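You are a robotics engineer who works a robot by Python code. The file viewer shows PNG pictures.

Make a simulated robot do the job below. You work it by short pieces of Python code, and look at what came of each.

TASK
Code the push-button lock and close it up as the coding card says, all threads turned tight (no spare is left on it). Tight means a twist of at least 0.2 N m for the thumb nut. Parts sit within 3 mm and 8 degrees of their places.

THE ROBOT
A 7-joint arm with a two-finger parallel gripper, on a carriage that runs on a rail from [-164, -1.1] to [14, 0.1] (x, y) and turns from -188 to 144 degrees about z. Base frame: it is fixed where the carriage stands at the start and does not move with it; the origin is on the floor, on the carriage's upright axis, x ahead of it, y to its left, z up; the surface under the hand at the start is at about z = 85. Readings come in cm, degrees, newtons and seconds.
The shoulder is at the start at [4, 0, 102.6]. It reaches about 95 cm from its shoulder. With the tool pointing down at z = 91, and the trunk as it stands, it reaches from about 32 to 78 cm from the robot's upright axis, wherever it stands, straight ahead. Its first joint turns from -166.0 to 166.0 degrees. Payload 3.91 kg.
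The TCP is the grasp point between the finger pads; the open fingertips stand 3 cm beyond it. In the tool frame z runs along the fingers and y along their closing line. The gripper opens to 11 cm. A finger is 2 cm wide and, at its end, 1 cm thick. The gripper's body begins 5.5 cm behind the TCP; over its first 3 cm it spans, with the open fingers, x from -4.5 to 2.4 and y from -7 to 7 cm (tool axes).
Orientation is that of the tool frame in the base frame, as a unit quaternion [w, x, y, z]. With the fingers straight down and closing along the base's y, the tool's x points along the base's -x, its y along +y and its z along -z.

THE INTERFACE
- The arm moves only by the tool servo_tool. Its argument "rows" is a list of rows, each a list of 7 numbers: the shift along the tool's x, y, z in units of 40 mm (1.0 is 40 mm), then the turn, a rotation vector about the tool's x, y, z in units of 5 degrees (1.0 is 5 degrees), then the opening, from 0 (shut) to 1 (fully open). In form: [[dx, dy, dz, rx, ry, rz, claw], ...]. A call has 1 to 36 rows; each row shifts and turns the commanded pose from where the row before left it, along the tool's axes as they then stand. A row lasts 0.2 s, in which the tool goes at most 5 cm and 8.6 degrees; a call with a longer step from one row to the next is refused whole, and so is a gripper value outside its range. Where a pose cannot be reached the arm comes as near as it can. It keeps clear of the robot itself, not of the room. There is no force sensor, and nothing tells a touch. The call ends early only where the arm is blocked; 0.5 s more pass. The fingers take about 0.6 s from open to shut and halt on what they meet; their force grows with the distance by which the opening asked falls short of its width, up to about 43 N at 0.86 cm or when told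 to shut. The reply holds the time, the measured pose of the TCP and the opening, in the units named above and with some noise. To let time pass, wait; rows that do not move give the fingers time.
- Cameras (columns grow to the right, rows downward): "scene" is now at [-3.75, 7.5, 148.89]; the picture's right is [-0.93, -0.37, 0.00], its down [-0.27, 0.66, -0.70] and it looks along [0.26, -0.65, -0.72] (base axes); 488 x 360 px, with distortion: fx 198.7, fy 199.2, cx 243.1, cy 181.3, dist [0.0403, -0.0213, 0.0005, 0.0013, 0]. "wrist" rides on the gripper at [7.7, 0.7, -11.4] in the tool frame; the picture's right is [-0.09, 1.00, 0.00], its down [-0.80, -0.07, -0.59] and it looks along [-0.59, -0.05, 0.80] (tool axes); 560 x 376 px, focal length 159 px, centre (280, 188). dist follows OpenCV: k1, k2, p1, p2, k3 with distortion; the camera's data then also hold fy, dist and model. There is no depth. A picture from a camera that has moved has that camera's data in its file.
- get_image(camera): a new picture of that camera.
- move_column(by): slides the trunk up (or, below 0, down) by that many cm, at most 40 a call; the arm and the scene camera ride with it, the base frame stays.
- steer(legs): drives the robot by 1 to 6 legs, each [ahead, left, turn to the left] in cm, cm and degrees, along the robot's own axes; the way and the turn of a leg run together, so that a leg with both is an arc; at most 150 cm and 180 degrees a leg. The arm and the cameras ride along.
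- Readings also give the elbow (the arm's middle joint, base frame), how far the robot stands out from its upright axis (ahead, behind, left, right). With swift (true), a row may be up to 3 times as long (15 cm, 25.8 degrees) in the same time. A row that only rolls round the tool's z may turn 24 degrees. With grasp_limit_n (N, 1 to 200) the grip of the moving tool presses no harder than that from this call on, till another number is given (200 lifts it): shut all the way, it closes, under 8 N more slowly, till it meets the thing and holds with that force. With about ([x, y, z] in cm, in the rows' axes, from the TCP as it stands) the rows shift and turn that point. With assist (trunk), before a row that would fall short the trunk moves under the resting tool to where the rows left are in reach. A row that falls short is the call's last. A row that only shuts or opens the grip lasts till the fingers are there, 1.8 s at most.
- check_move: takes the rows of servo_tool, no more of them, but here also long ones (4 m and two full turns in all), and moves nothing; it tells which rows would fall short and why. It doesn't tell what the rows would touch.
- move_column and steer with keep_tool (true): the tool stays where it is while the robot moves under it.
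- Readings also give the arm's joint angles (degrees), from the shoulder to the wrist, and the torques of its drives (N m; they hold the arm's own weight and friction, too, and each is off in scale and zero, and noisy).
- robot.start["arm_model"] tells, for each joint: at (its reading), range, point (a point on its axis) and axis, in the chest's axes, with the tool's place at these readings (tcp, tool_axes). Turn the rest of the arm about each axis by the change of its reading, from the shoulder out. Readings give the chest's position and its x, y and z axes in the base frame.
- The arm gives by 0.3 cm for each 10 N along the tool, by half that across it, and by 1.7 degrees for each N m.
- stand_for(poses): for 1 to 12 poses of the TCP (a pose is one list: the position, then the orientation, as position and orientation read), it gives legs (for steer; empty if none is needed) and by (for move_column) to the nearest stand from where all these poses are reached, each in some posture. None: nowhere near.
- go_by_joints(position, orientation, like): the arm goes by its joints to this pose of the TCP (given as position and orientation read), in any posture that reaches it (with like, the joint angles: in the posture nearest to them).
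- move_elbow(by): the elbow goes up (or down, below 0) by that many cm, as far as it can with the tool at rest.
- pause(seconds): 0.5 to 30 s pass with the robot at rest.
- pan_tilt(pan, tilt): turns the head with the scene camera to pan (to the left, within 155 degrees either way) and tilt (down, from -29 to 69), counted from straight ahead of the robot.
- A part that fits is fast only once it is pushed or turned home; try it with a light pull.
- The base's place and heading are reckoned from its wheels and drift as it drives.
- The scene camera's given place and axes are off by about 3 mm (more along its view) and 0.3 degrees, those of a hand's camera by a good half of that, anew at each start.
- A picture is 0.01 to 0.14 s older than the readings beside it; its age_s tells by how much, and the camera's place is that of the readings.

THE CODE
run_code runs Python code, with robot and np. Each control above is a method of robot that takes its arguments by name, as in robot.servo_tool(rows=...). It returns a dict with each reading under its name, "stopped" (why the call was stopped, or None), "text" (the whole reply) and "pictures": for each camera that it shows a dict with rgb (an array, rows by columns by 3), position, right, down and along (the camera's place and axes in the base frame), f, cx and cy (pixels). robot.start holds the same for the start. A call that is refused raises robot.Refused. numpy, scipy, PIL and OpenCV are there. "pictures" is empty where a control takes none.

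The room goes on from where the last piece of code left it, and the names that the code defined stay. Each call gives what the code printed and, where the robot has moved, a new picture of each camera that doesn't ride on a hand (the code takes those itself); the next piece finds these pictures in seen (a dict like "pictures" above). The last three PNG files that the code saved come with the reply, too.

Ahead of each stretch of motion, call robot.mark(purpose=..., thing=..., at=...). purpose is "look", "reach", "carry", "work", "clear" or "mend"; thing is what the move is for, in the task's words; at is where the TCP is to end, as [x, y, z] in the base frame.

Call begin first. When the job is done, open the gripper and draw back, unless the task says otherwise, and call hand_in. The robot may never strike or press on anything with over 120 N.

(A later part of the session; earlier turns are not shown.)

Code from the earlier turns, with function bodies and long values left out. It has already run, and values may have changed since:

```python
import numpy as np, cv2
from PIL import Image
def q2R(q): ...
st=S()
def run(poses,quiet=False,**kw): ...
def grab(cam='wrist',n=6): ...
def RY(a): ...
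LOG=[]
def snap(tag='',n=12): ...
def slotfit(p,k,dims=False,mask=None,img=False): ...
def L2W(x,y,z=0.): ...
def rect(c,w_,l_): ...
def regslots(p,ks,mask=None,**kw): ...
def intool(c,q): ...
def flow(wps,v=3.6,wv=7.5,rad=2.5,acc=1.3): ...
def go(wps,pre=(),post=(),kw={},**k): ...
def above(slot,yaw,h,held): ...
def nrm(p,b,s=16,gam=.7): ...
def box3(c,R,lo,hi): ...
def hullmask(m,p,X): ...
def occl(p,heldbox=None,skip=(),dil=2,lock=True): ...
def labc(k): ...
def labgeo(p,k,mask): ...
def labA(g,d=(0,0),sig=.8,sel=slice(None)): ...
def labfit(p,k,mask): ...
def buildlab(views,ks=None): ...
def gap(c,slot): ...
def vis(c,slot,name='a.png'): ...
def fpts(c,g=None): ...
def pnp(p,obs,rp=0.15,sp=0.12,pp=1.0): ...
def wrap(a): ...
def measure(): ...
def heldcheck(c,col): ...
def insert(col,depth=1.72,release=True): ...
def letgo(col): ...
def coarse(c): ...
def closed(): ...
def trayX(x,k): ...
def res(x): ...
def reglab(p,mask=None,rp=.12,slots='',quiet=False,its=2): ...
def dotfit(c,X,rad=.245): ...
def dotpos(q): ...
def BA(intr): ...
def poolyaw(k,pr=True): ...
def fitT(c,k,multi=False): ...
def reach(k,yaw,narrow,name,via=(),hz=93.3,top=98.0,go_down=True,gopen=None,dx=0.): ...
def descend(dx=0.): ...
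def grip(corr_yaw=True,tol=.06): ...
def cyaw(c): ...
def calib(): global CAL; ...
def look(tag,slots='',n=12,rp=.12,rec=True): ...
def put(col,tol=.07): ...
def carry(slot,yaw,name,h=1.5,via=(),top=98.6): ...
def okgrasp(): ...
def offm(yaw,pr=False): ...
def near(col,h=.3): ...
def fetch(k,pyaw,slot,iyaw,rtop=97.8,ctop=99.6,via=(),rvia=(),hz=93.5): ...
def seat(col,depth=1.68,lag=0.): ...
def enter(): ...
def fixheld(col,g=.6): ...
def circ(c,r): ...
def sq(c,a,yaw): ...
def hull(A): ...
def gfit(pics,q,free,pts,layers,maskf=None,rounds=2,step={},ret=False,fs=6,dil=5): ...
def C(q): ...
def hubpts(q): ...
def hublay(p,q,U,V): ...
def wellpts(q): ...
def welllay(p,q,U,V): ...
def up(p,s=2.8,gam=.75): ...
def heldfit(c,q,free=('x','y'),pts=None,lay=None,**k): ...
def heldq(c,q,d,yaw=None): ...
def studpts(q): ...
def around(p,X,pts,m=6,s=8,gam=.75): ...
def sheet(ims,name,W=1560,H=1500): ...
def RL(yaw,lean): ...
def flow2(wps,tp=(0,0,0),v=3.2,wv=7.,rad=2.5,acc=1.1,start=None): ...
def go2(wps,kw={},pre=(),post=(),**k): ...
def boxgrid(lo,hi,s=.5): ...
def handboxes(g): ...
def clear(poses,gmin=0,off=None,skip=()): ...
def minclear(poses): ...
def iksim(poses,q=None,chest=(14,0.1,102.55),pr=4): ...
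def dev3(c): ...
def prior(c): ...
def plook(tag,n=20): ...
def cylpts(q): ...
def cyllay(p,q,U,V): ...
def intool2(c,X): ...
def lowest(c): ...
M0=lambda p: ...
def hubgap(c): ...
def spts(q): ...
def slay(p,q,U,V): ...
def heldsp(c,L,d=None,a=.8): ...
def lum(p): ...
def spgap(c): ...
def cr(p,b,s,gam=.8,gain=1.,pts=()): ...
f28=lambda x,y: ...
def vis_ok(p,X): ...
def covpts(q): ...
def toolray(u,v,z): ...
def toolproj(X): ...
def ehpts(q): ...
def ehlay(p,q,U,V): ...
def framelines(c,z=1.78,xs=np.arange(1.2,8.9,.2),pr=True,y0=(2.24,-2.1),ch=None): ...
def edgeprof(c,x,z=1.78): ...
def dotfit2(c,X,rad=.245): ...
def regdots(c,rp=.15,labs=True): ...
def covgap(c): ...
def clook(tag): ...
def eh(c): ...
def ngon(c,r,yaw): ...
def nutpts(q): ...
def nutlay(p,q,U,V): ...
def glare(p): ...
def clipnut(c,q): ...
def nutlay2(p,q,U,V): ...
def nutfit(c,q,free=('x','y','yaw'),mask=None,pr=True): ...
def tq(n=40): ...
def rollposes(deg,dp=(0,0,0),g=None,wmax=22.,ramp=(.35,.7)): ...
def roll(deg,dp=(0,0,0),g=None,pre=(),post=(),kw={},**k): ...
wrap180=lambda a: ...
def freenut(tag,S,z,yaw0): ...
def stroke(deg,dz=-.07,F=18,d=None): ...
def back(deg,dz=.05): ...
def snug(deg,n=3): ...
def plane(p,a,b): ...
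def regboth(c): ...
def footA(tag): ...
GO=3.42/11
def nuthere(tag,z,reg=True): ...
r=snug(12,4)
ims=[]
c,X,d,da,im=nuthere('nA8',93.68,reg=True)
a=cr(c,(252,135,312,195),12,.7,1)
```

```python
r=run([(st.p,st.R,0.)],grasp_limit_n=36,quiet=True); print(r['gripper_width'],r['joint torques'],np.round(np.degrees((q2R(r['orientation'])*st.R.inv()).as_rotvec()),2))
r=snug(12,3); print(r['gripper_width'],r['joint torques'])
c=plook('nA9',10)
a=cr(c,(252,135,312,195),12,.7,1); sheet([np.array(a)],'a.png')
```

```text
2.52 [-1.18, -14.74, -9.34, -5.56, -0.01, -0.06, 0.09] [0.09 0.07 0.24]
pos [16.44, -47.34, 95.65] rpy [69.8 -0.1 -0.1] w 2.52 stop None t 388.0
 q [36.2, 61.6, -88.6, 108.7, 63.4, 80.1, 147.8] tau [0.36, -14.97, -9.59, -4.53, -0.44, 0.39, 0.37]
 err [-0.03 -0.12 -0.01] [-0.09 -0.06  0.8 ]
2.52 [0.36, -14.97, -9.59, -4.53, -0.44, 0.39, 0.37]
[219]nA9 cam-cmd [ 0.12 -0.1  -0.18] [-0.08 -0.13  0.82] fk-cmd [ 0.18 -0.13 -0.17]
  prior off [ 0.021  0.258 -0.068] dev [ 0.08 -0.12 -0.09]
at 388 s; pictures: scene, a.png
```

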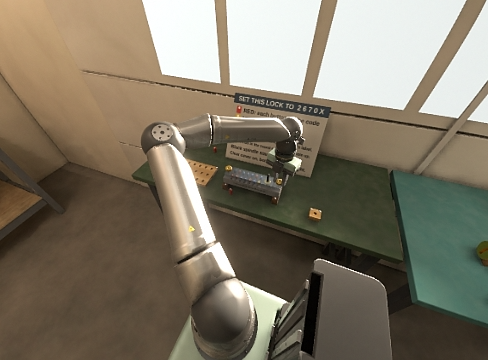

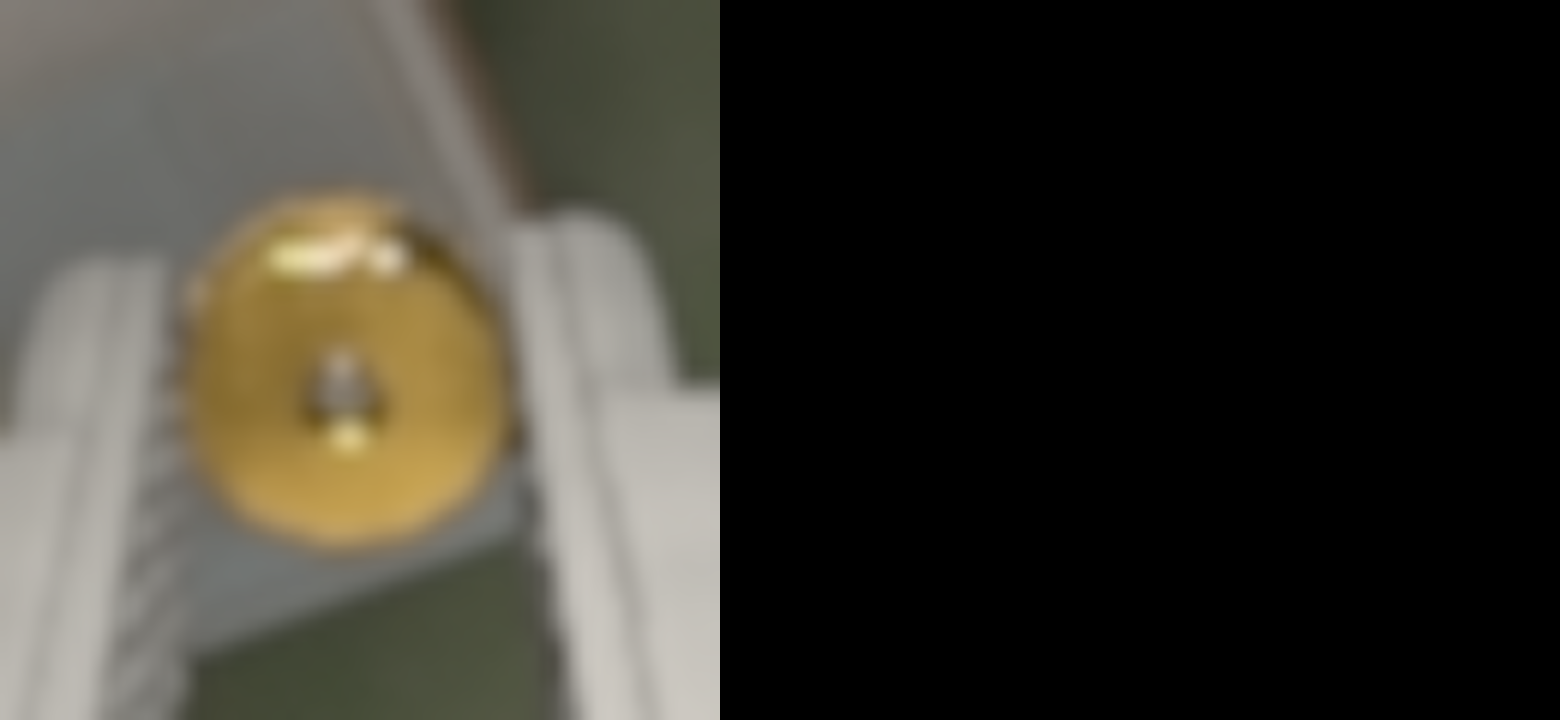

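```python
robot.mark(purpose='clear',thing='thumb nut (second)',at=[21.0,-42.0,110.0])
p0=st.p.copy(); y0=st.yaw
ps=[(p0,RY(y0),GO)]
for dz in (.6,1.8,3.6,5.8):
    ps.append((p0+[0,0,dz],RY(y0),GO))
p1=p0+[0,0,5.8]; p2=np.array([21.,-42.,110.])
for t,tz in ((.08,.27),(.25,.52),(.5,.74),(.75,.89),(.92,.97),(1,1)):
    ps.append((np.r_[p1[:2]+(p2-p1)[:2]*t,p1[2]+(p2-p1)[2]*tz],RY(y0+21*t),GO+(.6-GO)*t))
r=run(ps); st.yaw=y0+21
c=snap('final',20)
a=cr(c,(60,20,500,260),3,.7,1); sheet([np.array(a)],'a.png')
```

```text
pos [20.85, -42.0, 110.07] rpy [90.   0.1  0.2] w 6.65 stop None t 390.8
 q [21.0, 49.5, -104.1, 105.7, 47.3, 90.2, 137.8] tau [-0.03, -12.07, -7.46, -7.49, -0.22, 0.11, -0.02]
 err [-0.15  0.    0.07] [ 0.24  0.08 -0.  ]
[220]final cam-cmd [-0.07 -0.02  0.03] [0.1  0.02 0.11] fk-cmd [ 0.05 -0.02  0.07]
at 391 s; pictures: scene, a.png
```

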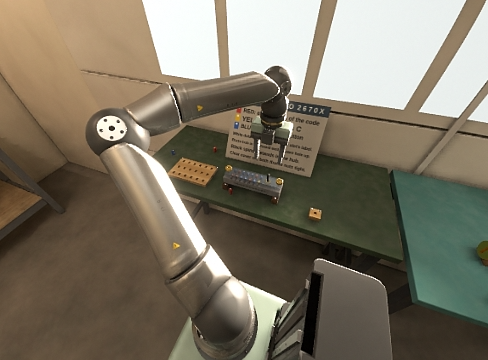

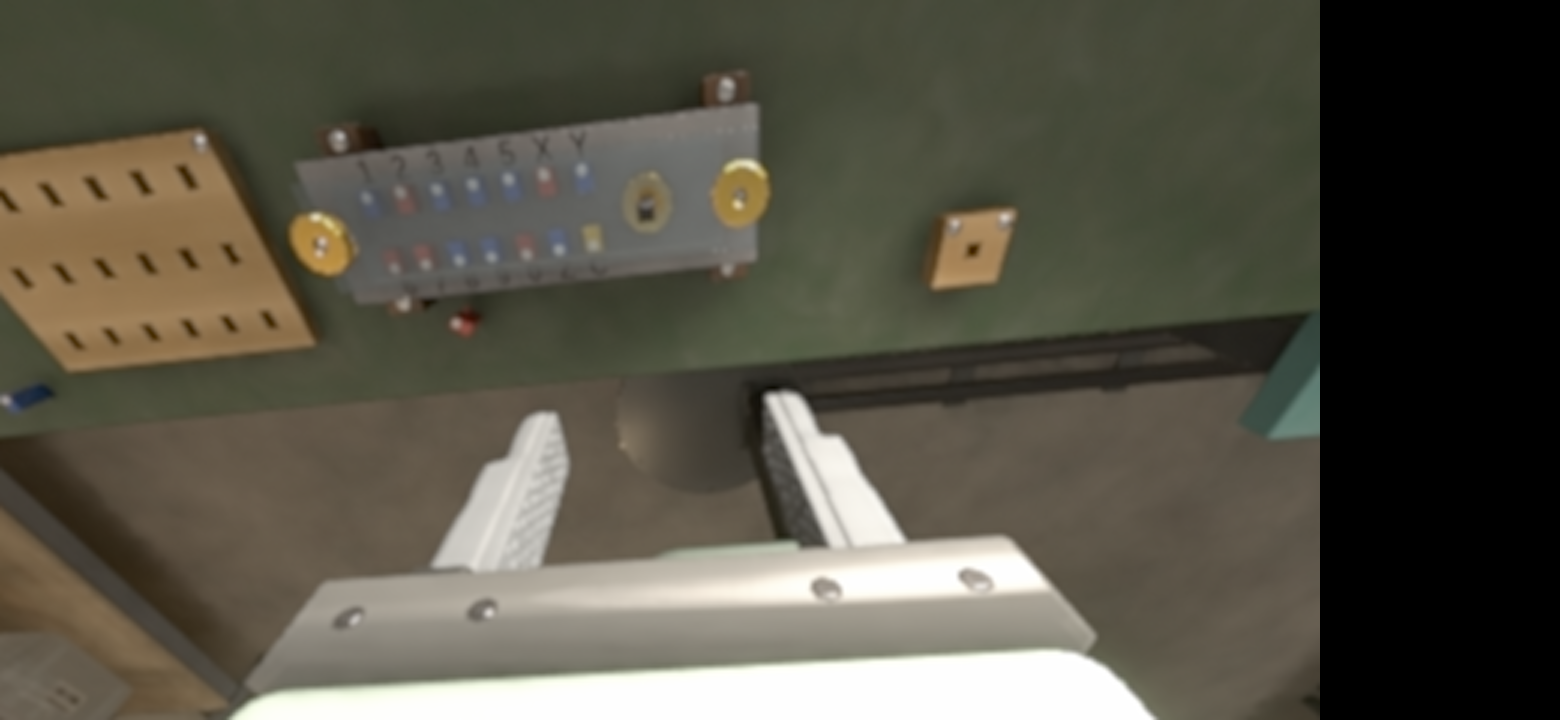

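```python
a=cr(c,(145,35,330,140),8,.7,1)
s=grab('scene',30)
b=cr(s,(160,135,335,228),8,.7,1)
sheet([np.array(a)],'a.png'); sheet([np.array(b)],'b.png')
pts=np.array([[16.31,-47.18,93.67],[37.89,-47.04,93.67],[20.9,-47.1,95.7]])
sheet([np.array(cr(c,(145,35,330,140),8,.7,1,pts)),np.array(cr(s,(215,155,295,205),12,.7,1,pts))],'c.png')
```

```text
at 391 s; pictures: a.png, b.png, c.png
```

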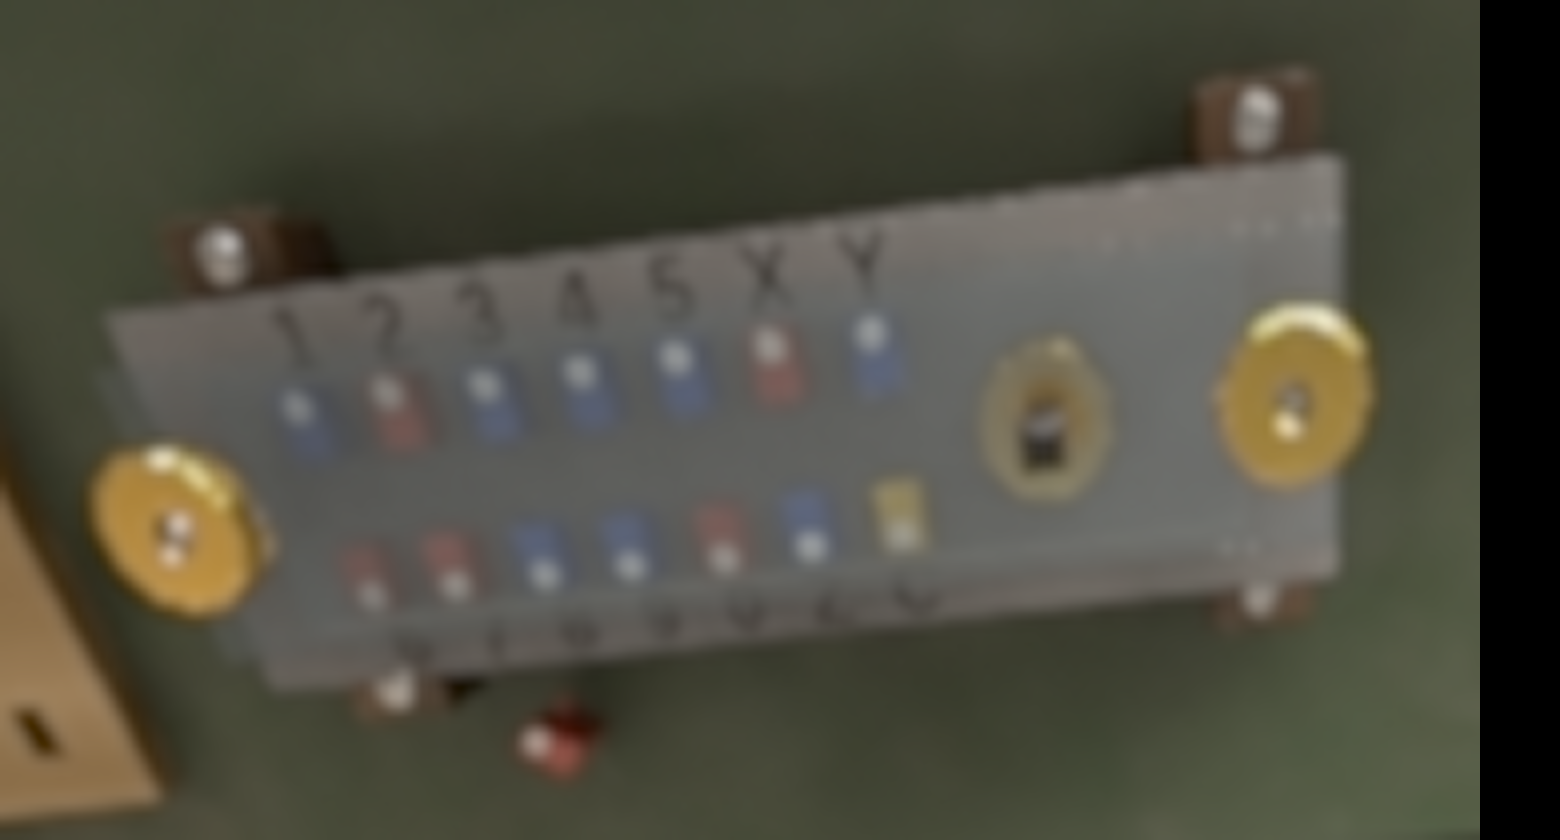

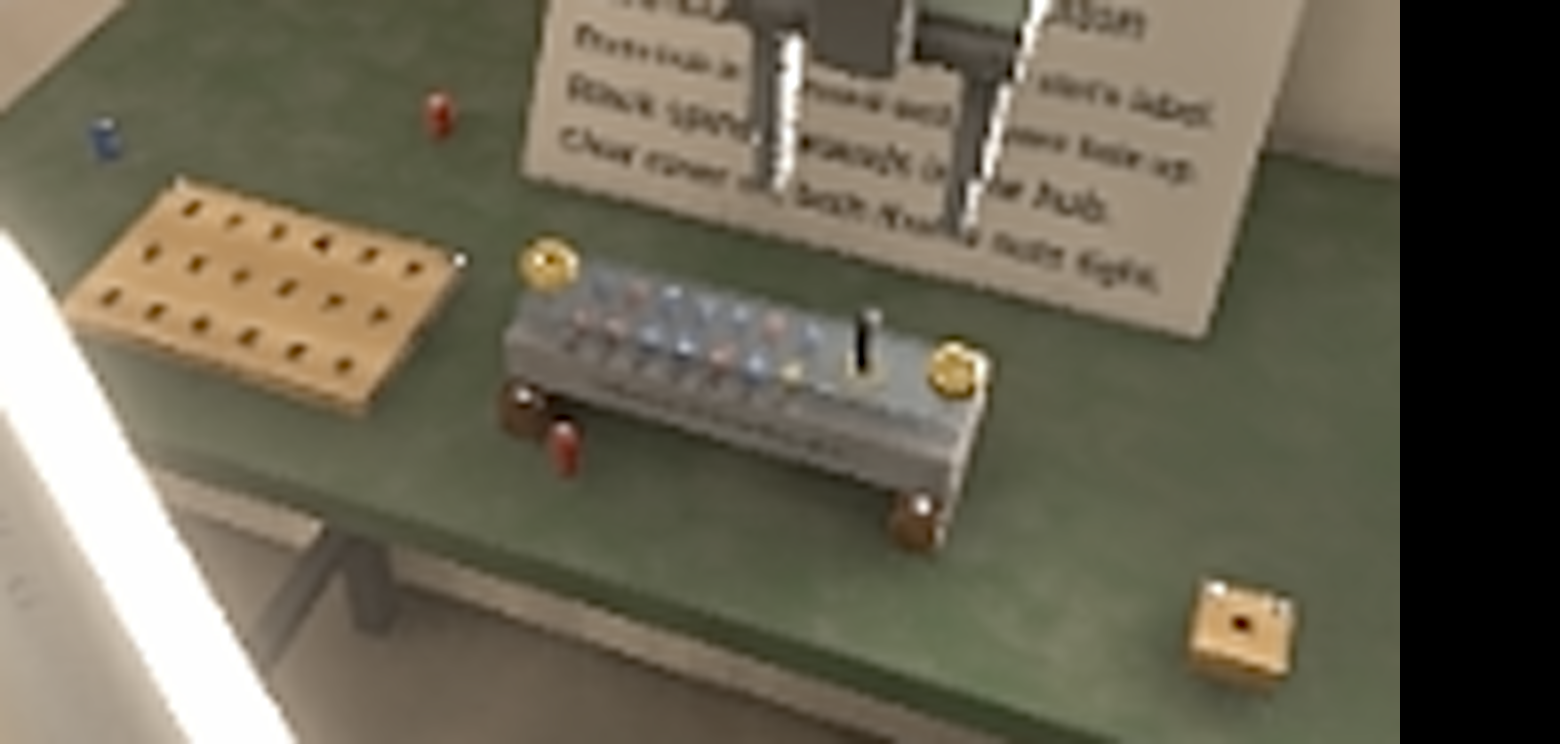

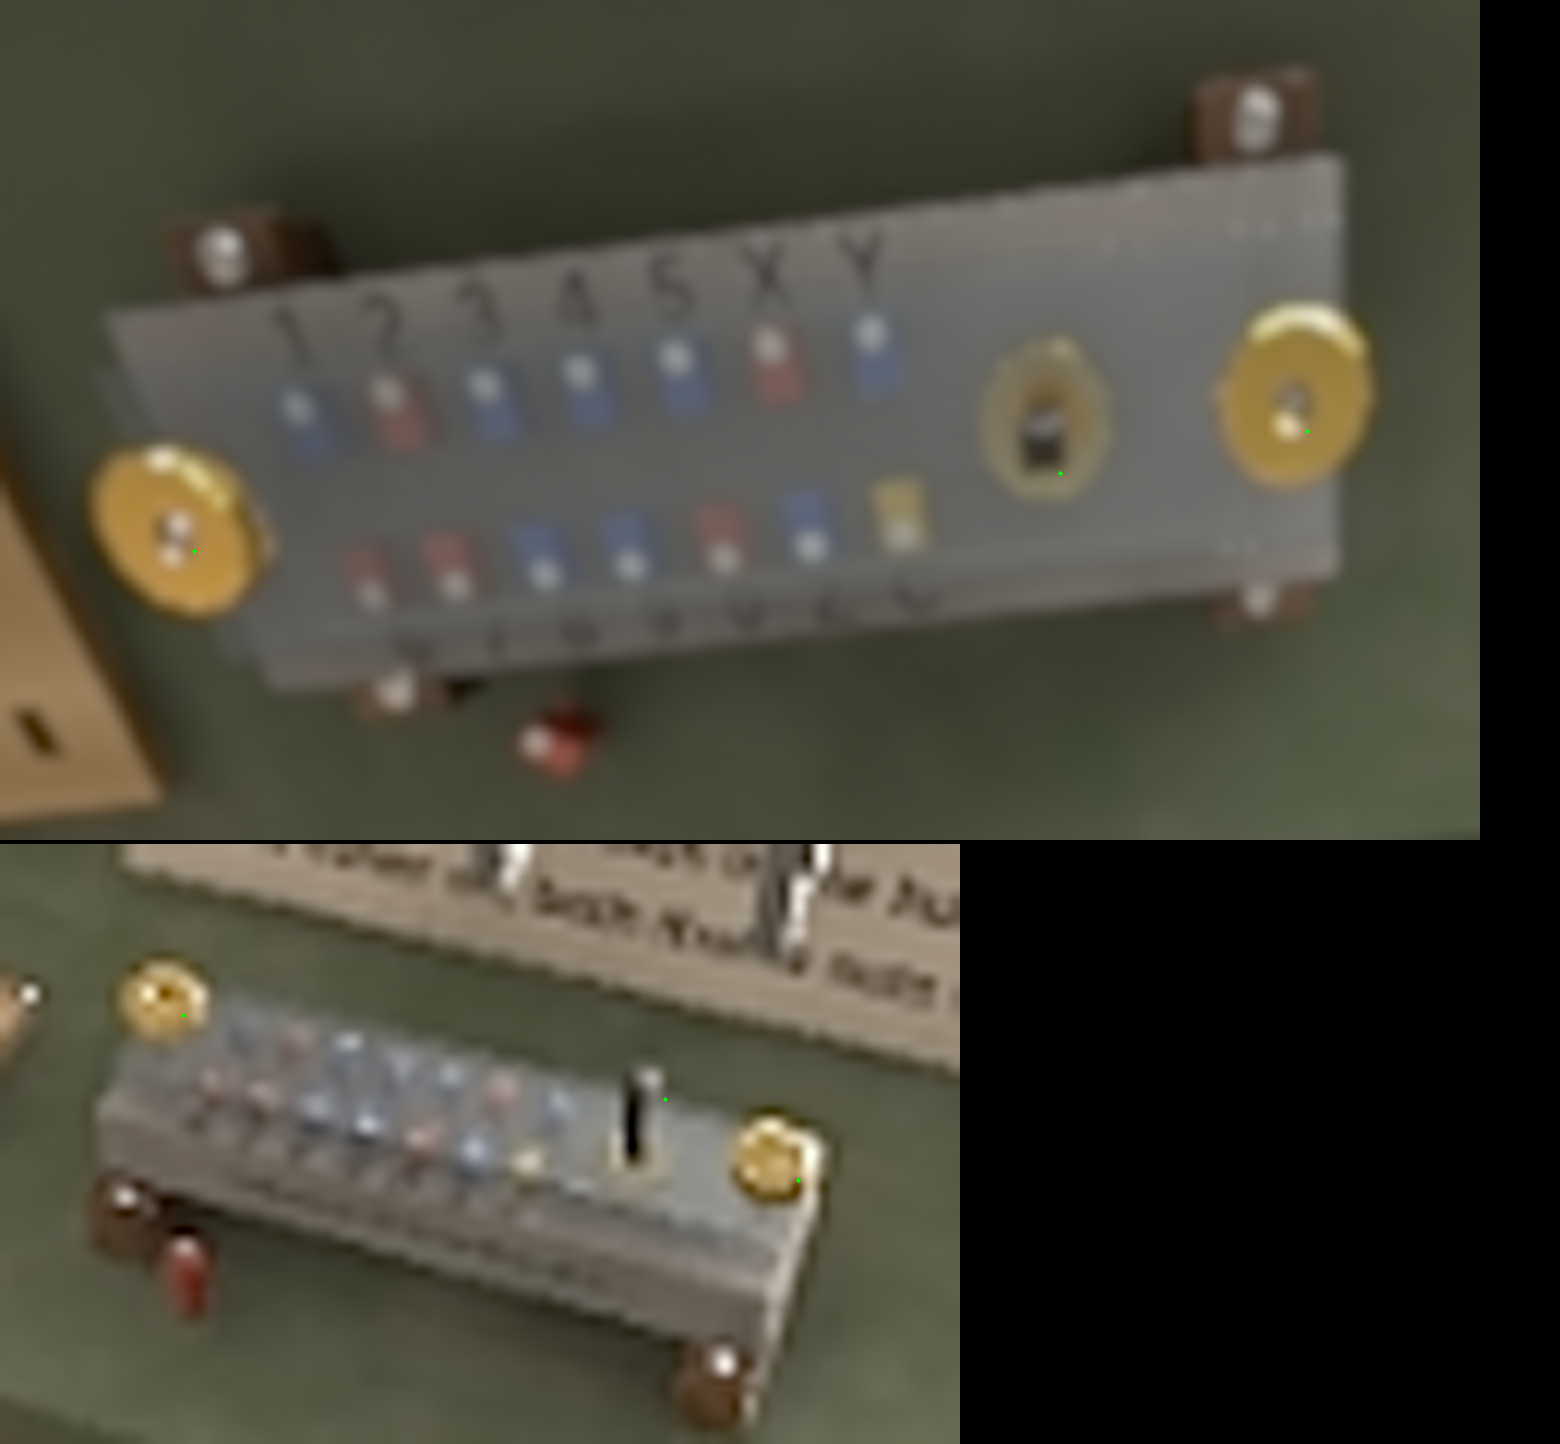

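Request:
hand_in()

```text
Handed in.
```

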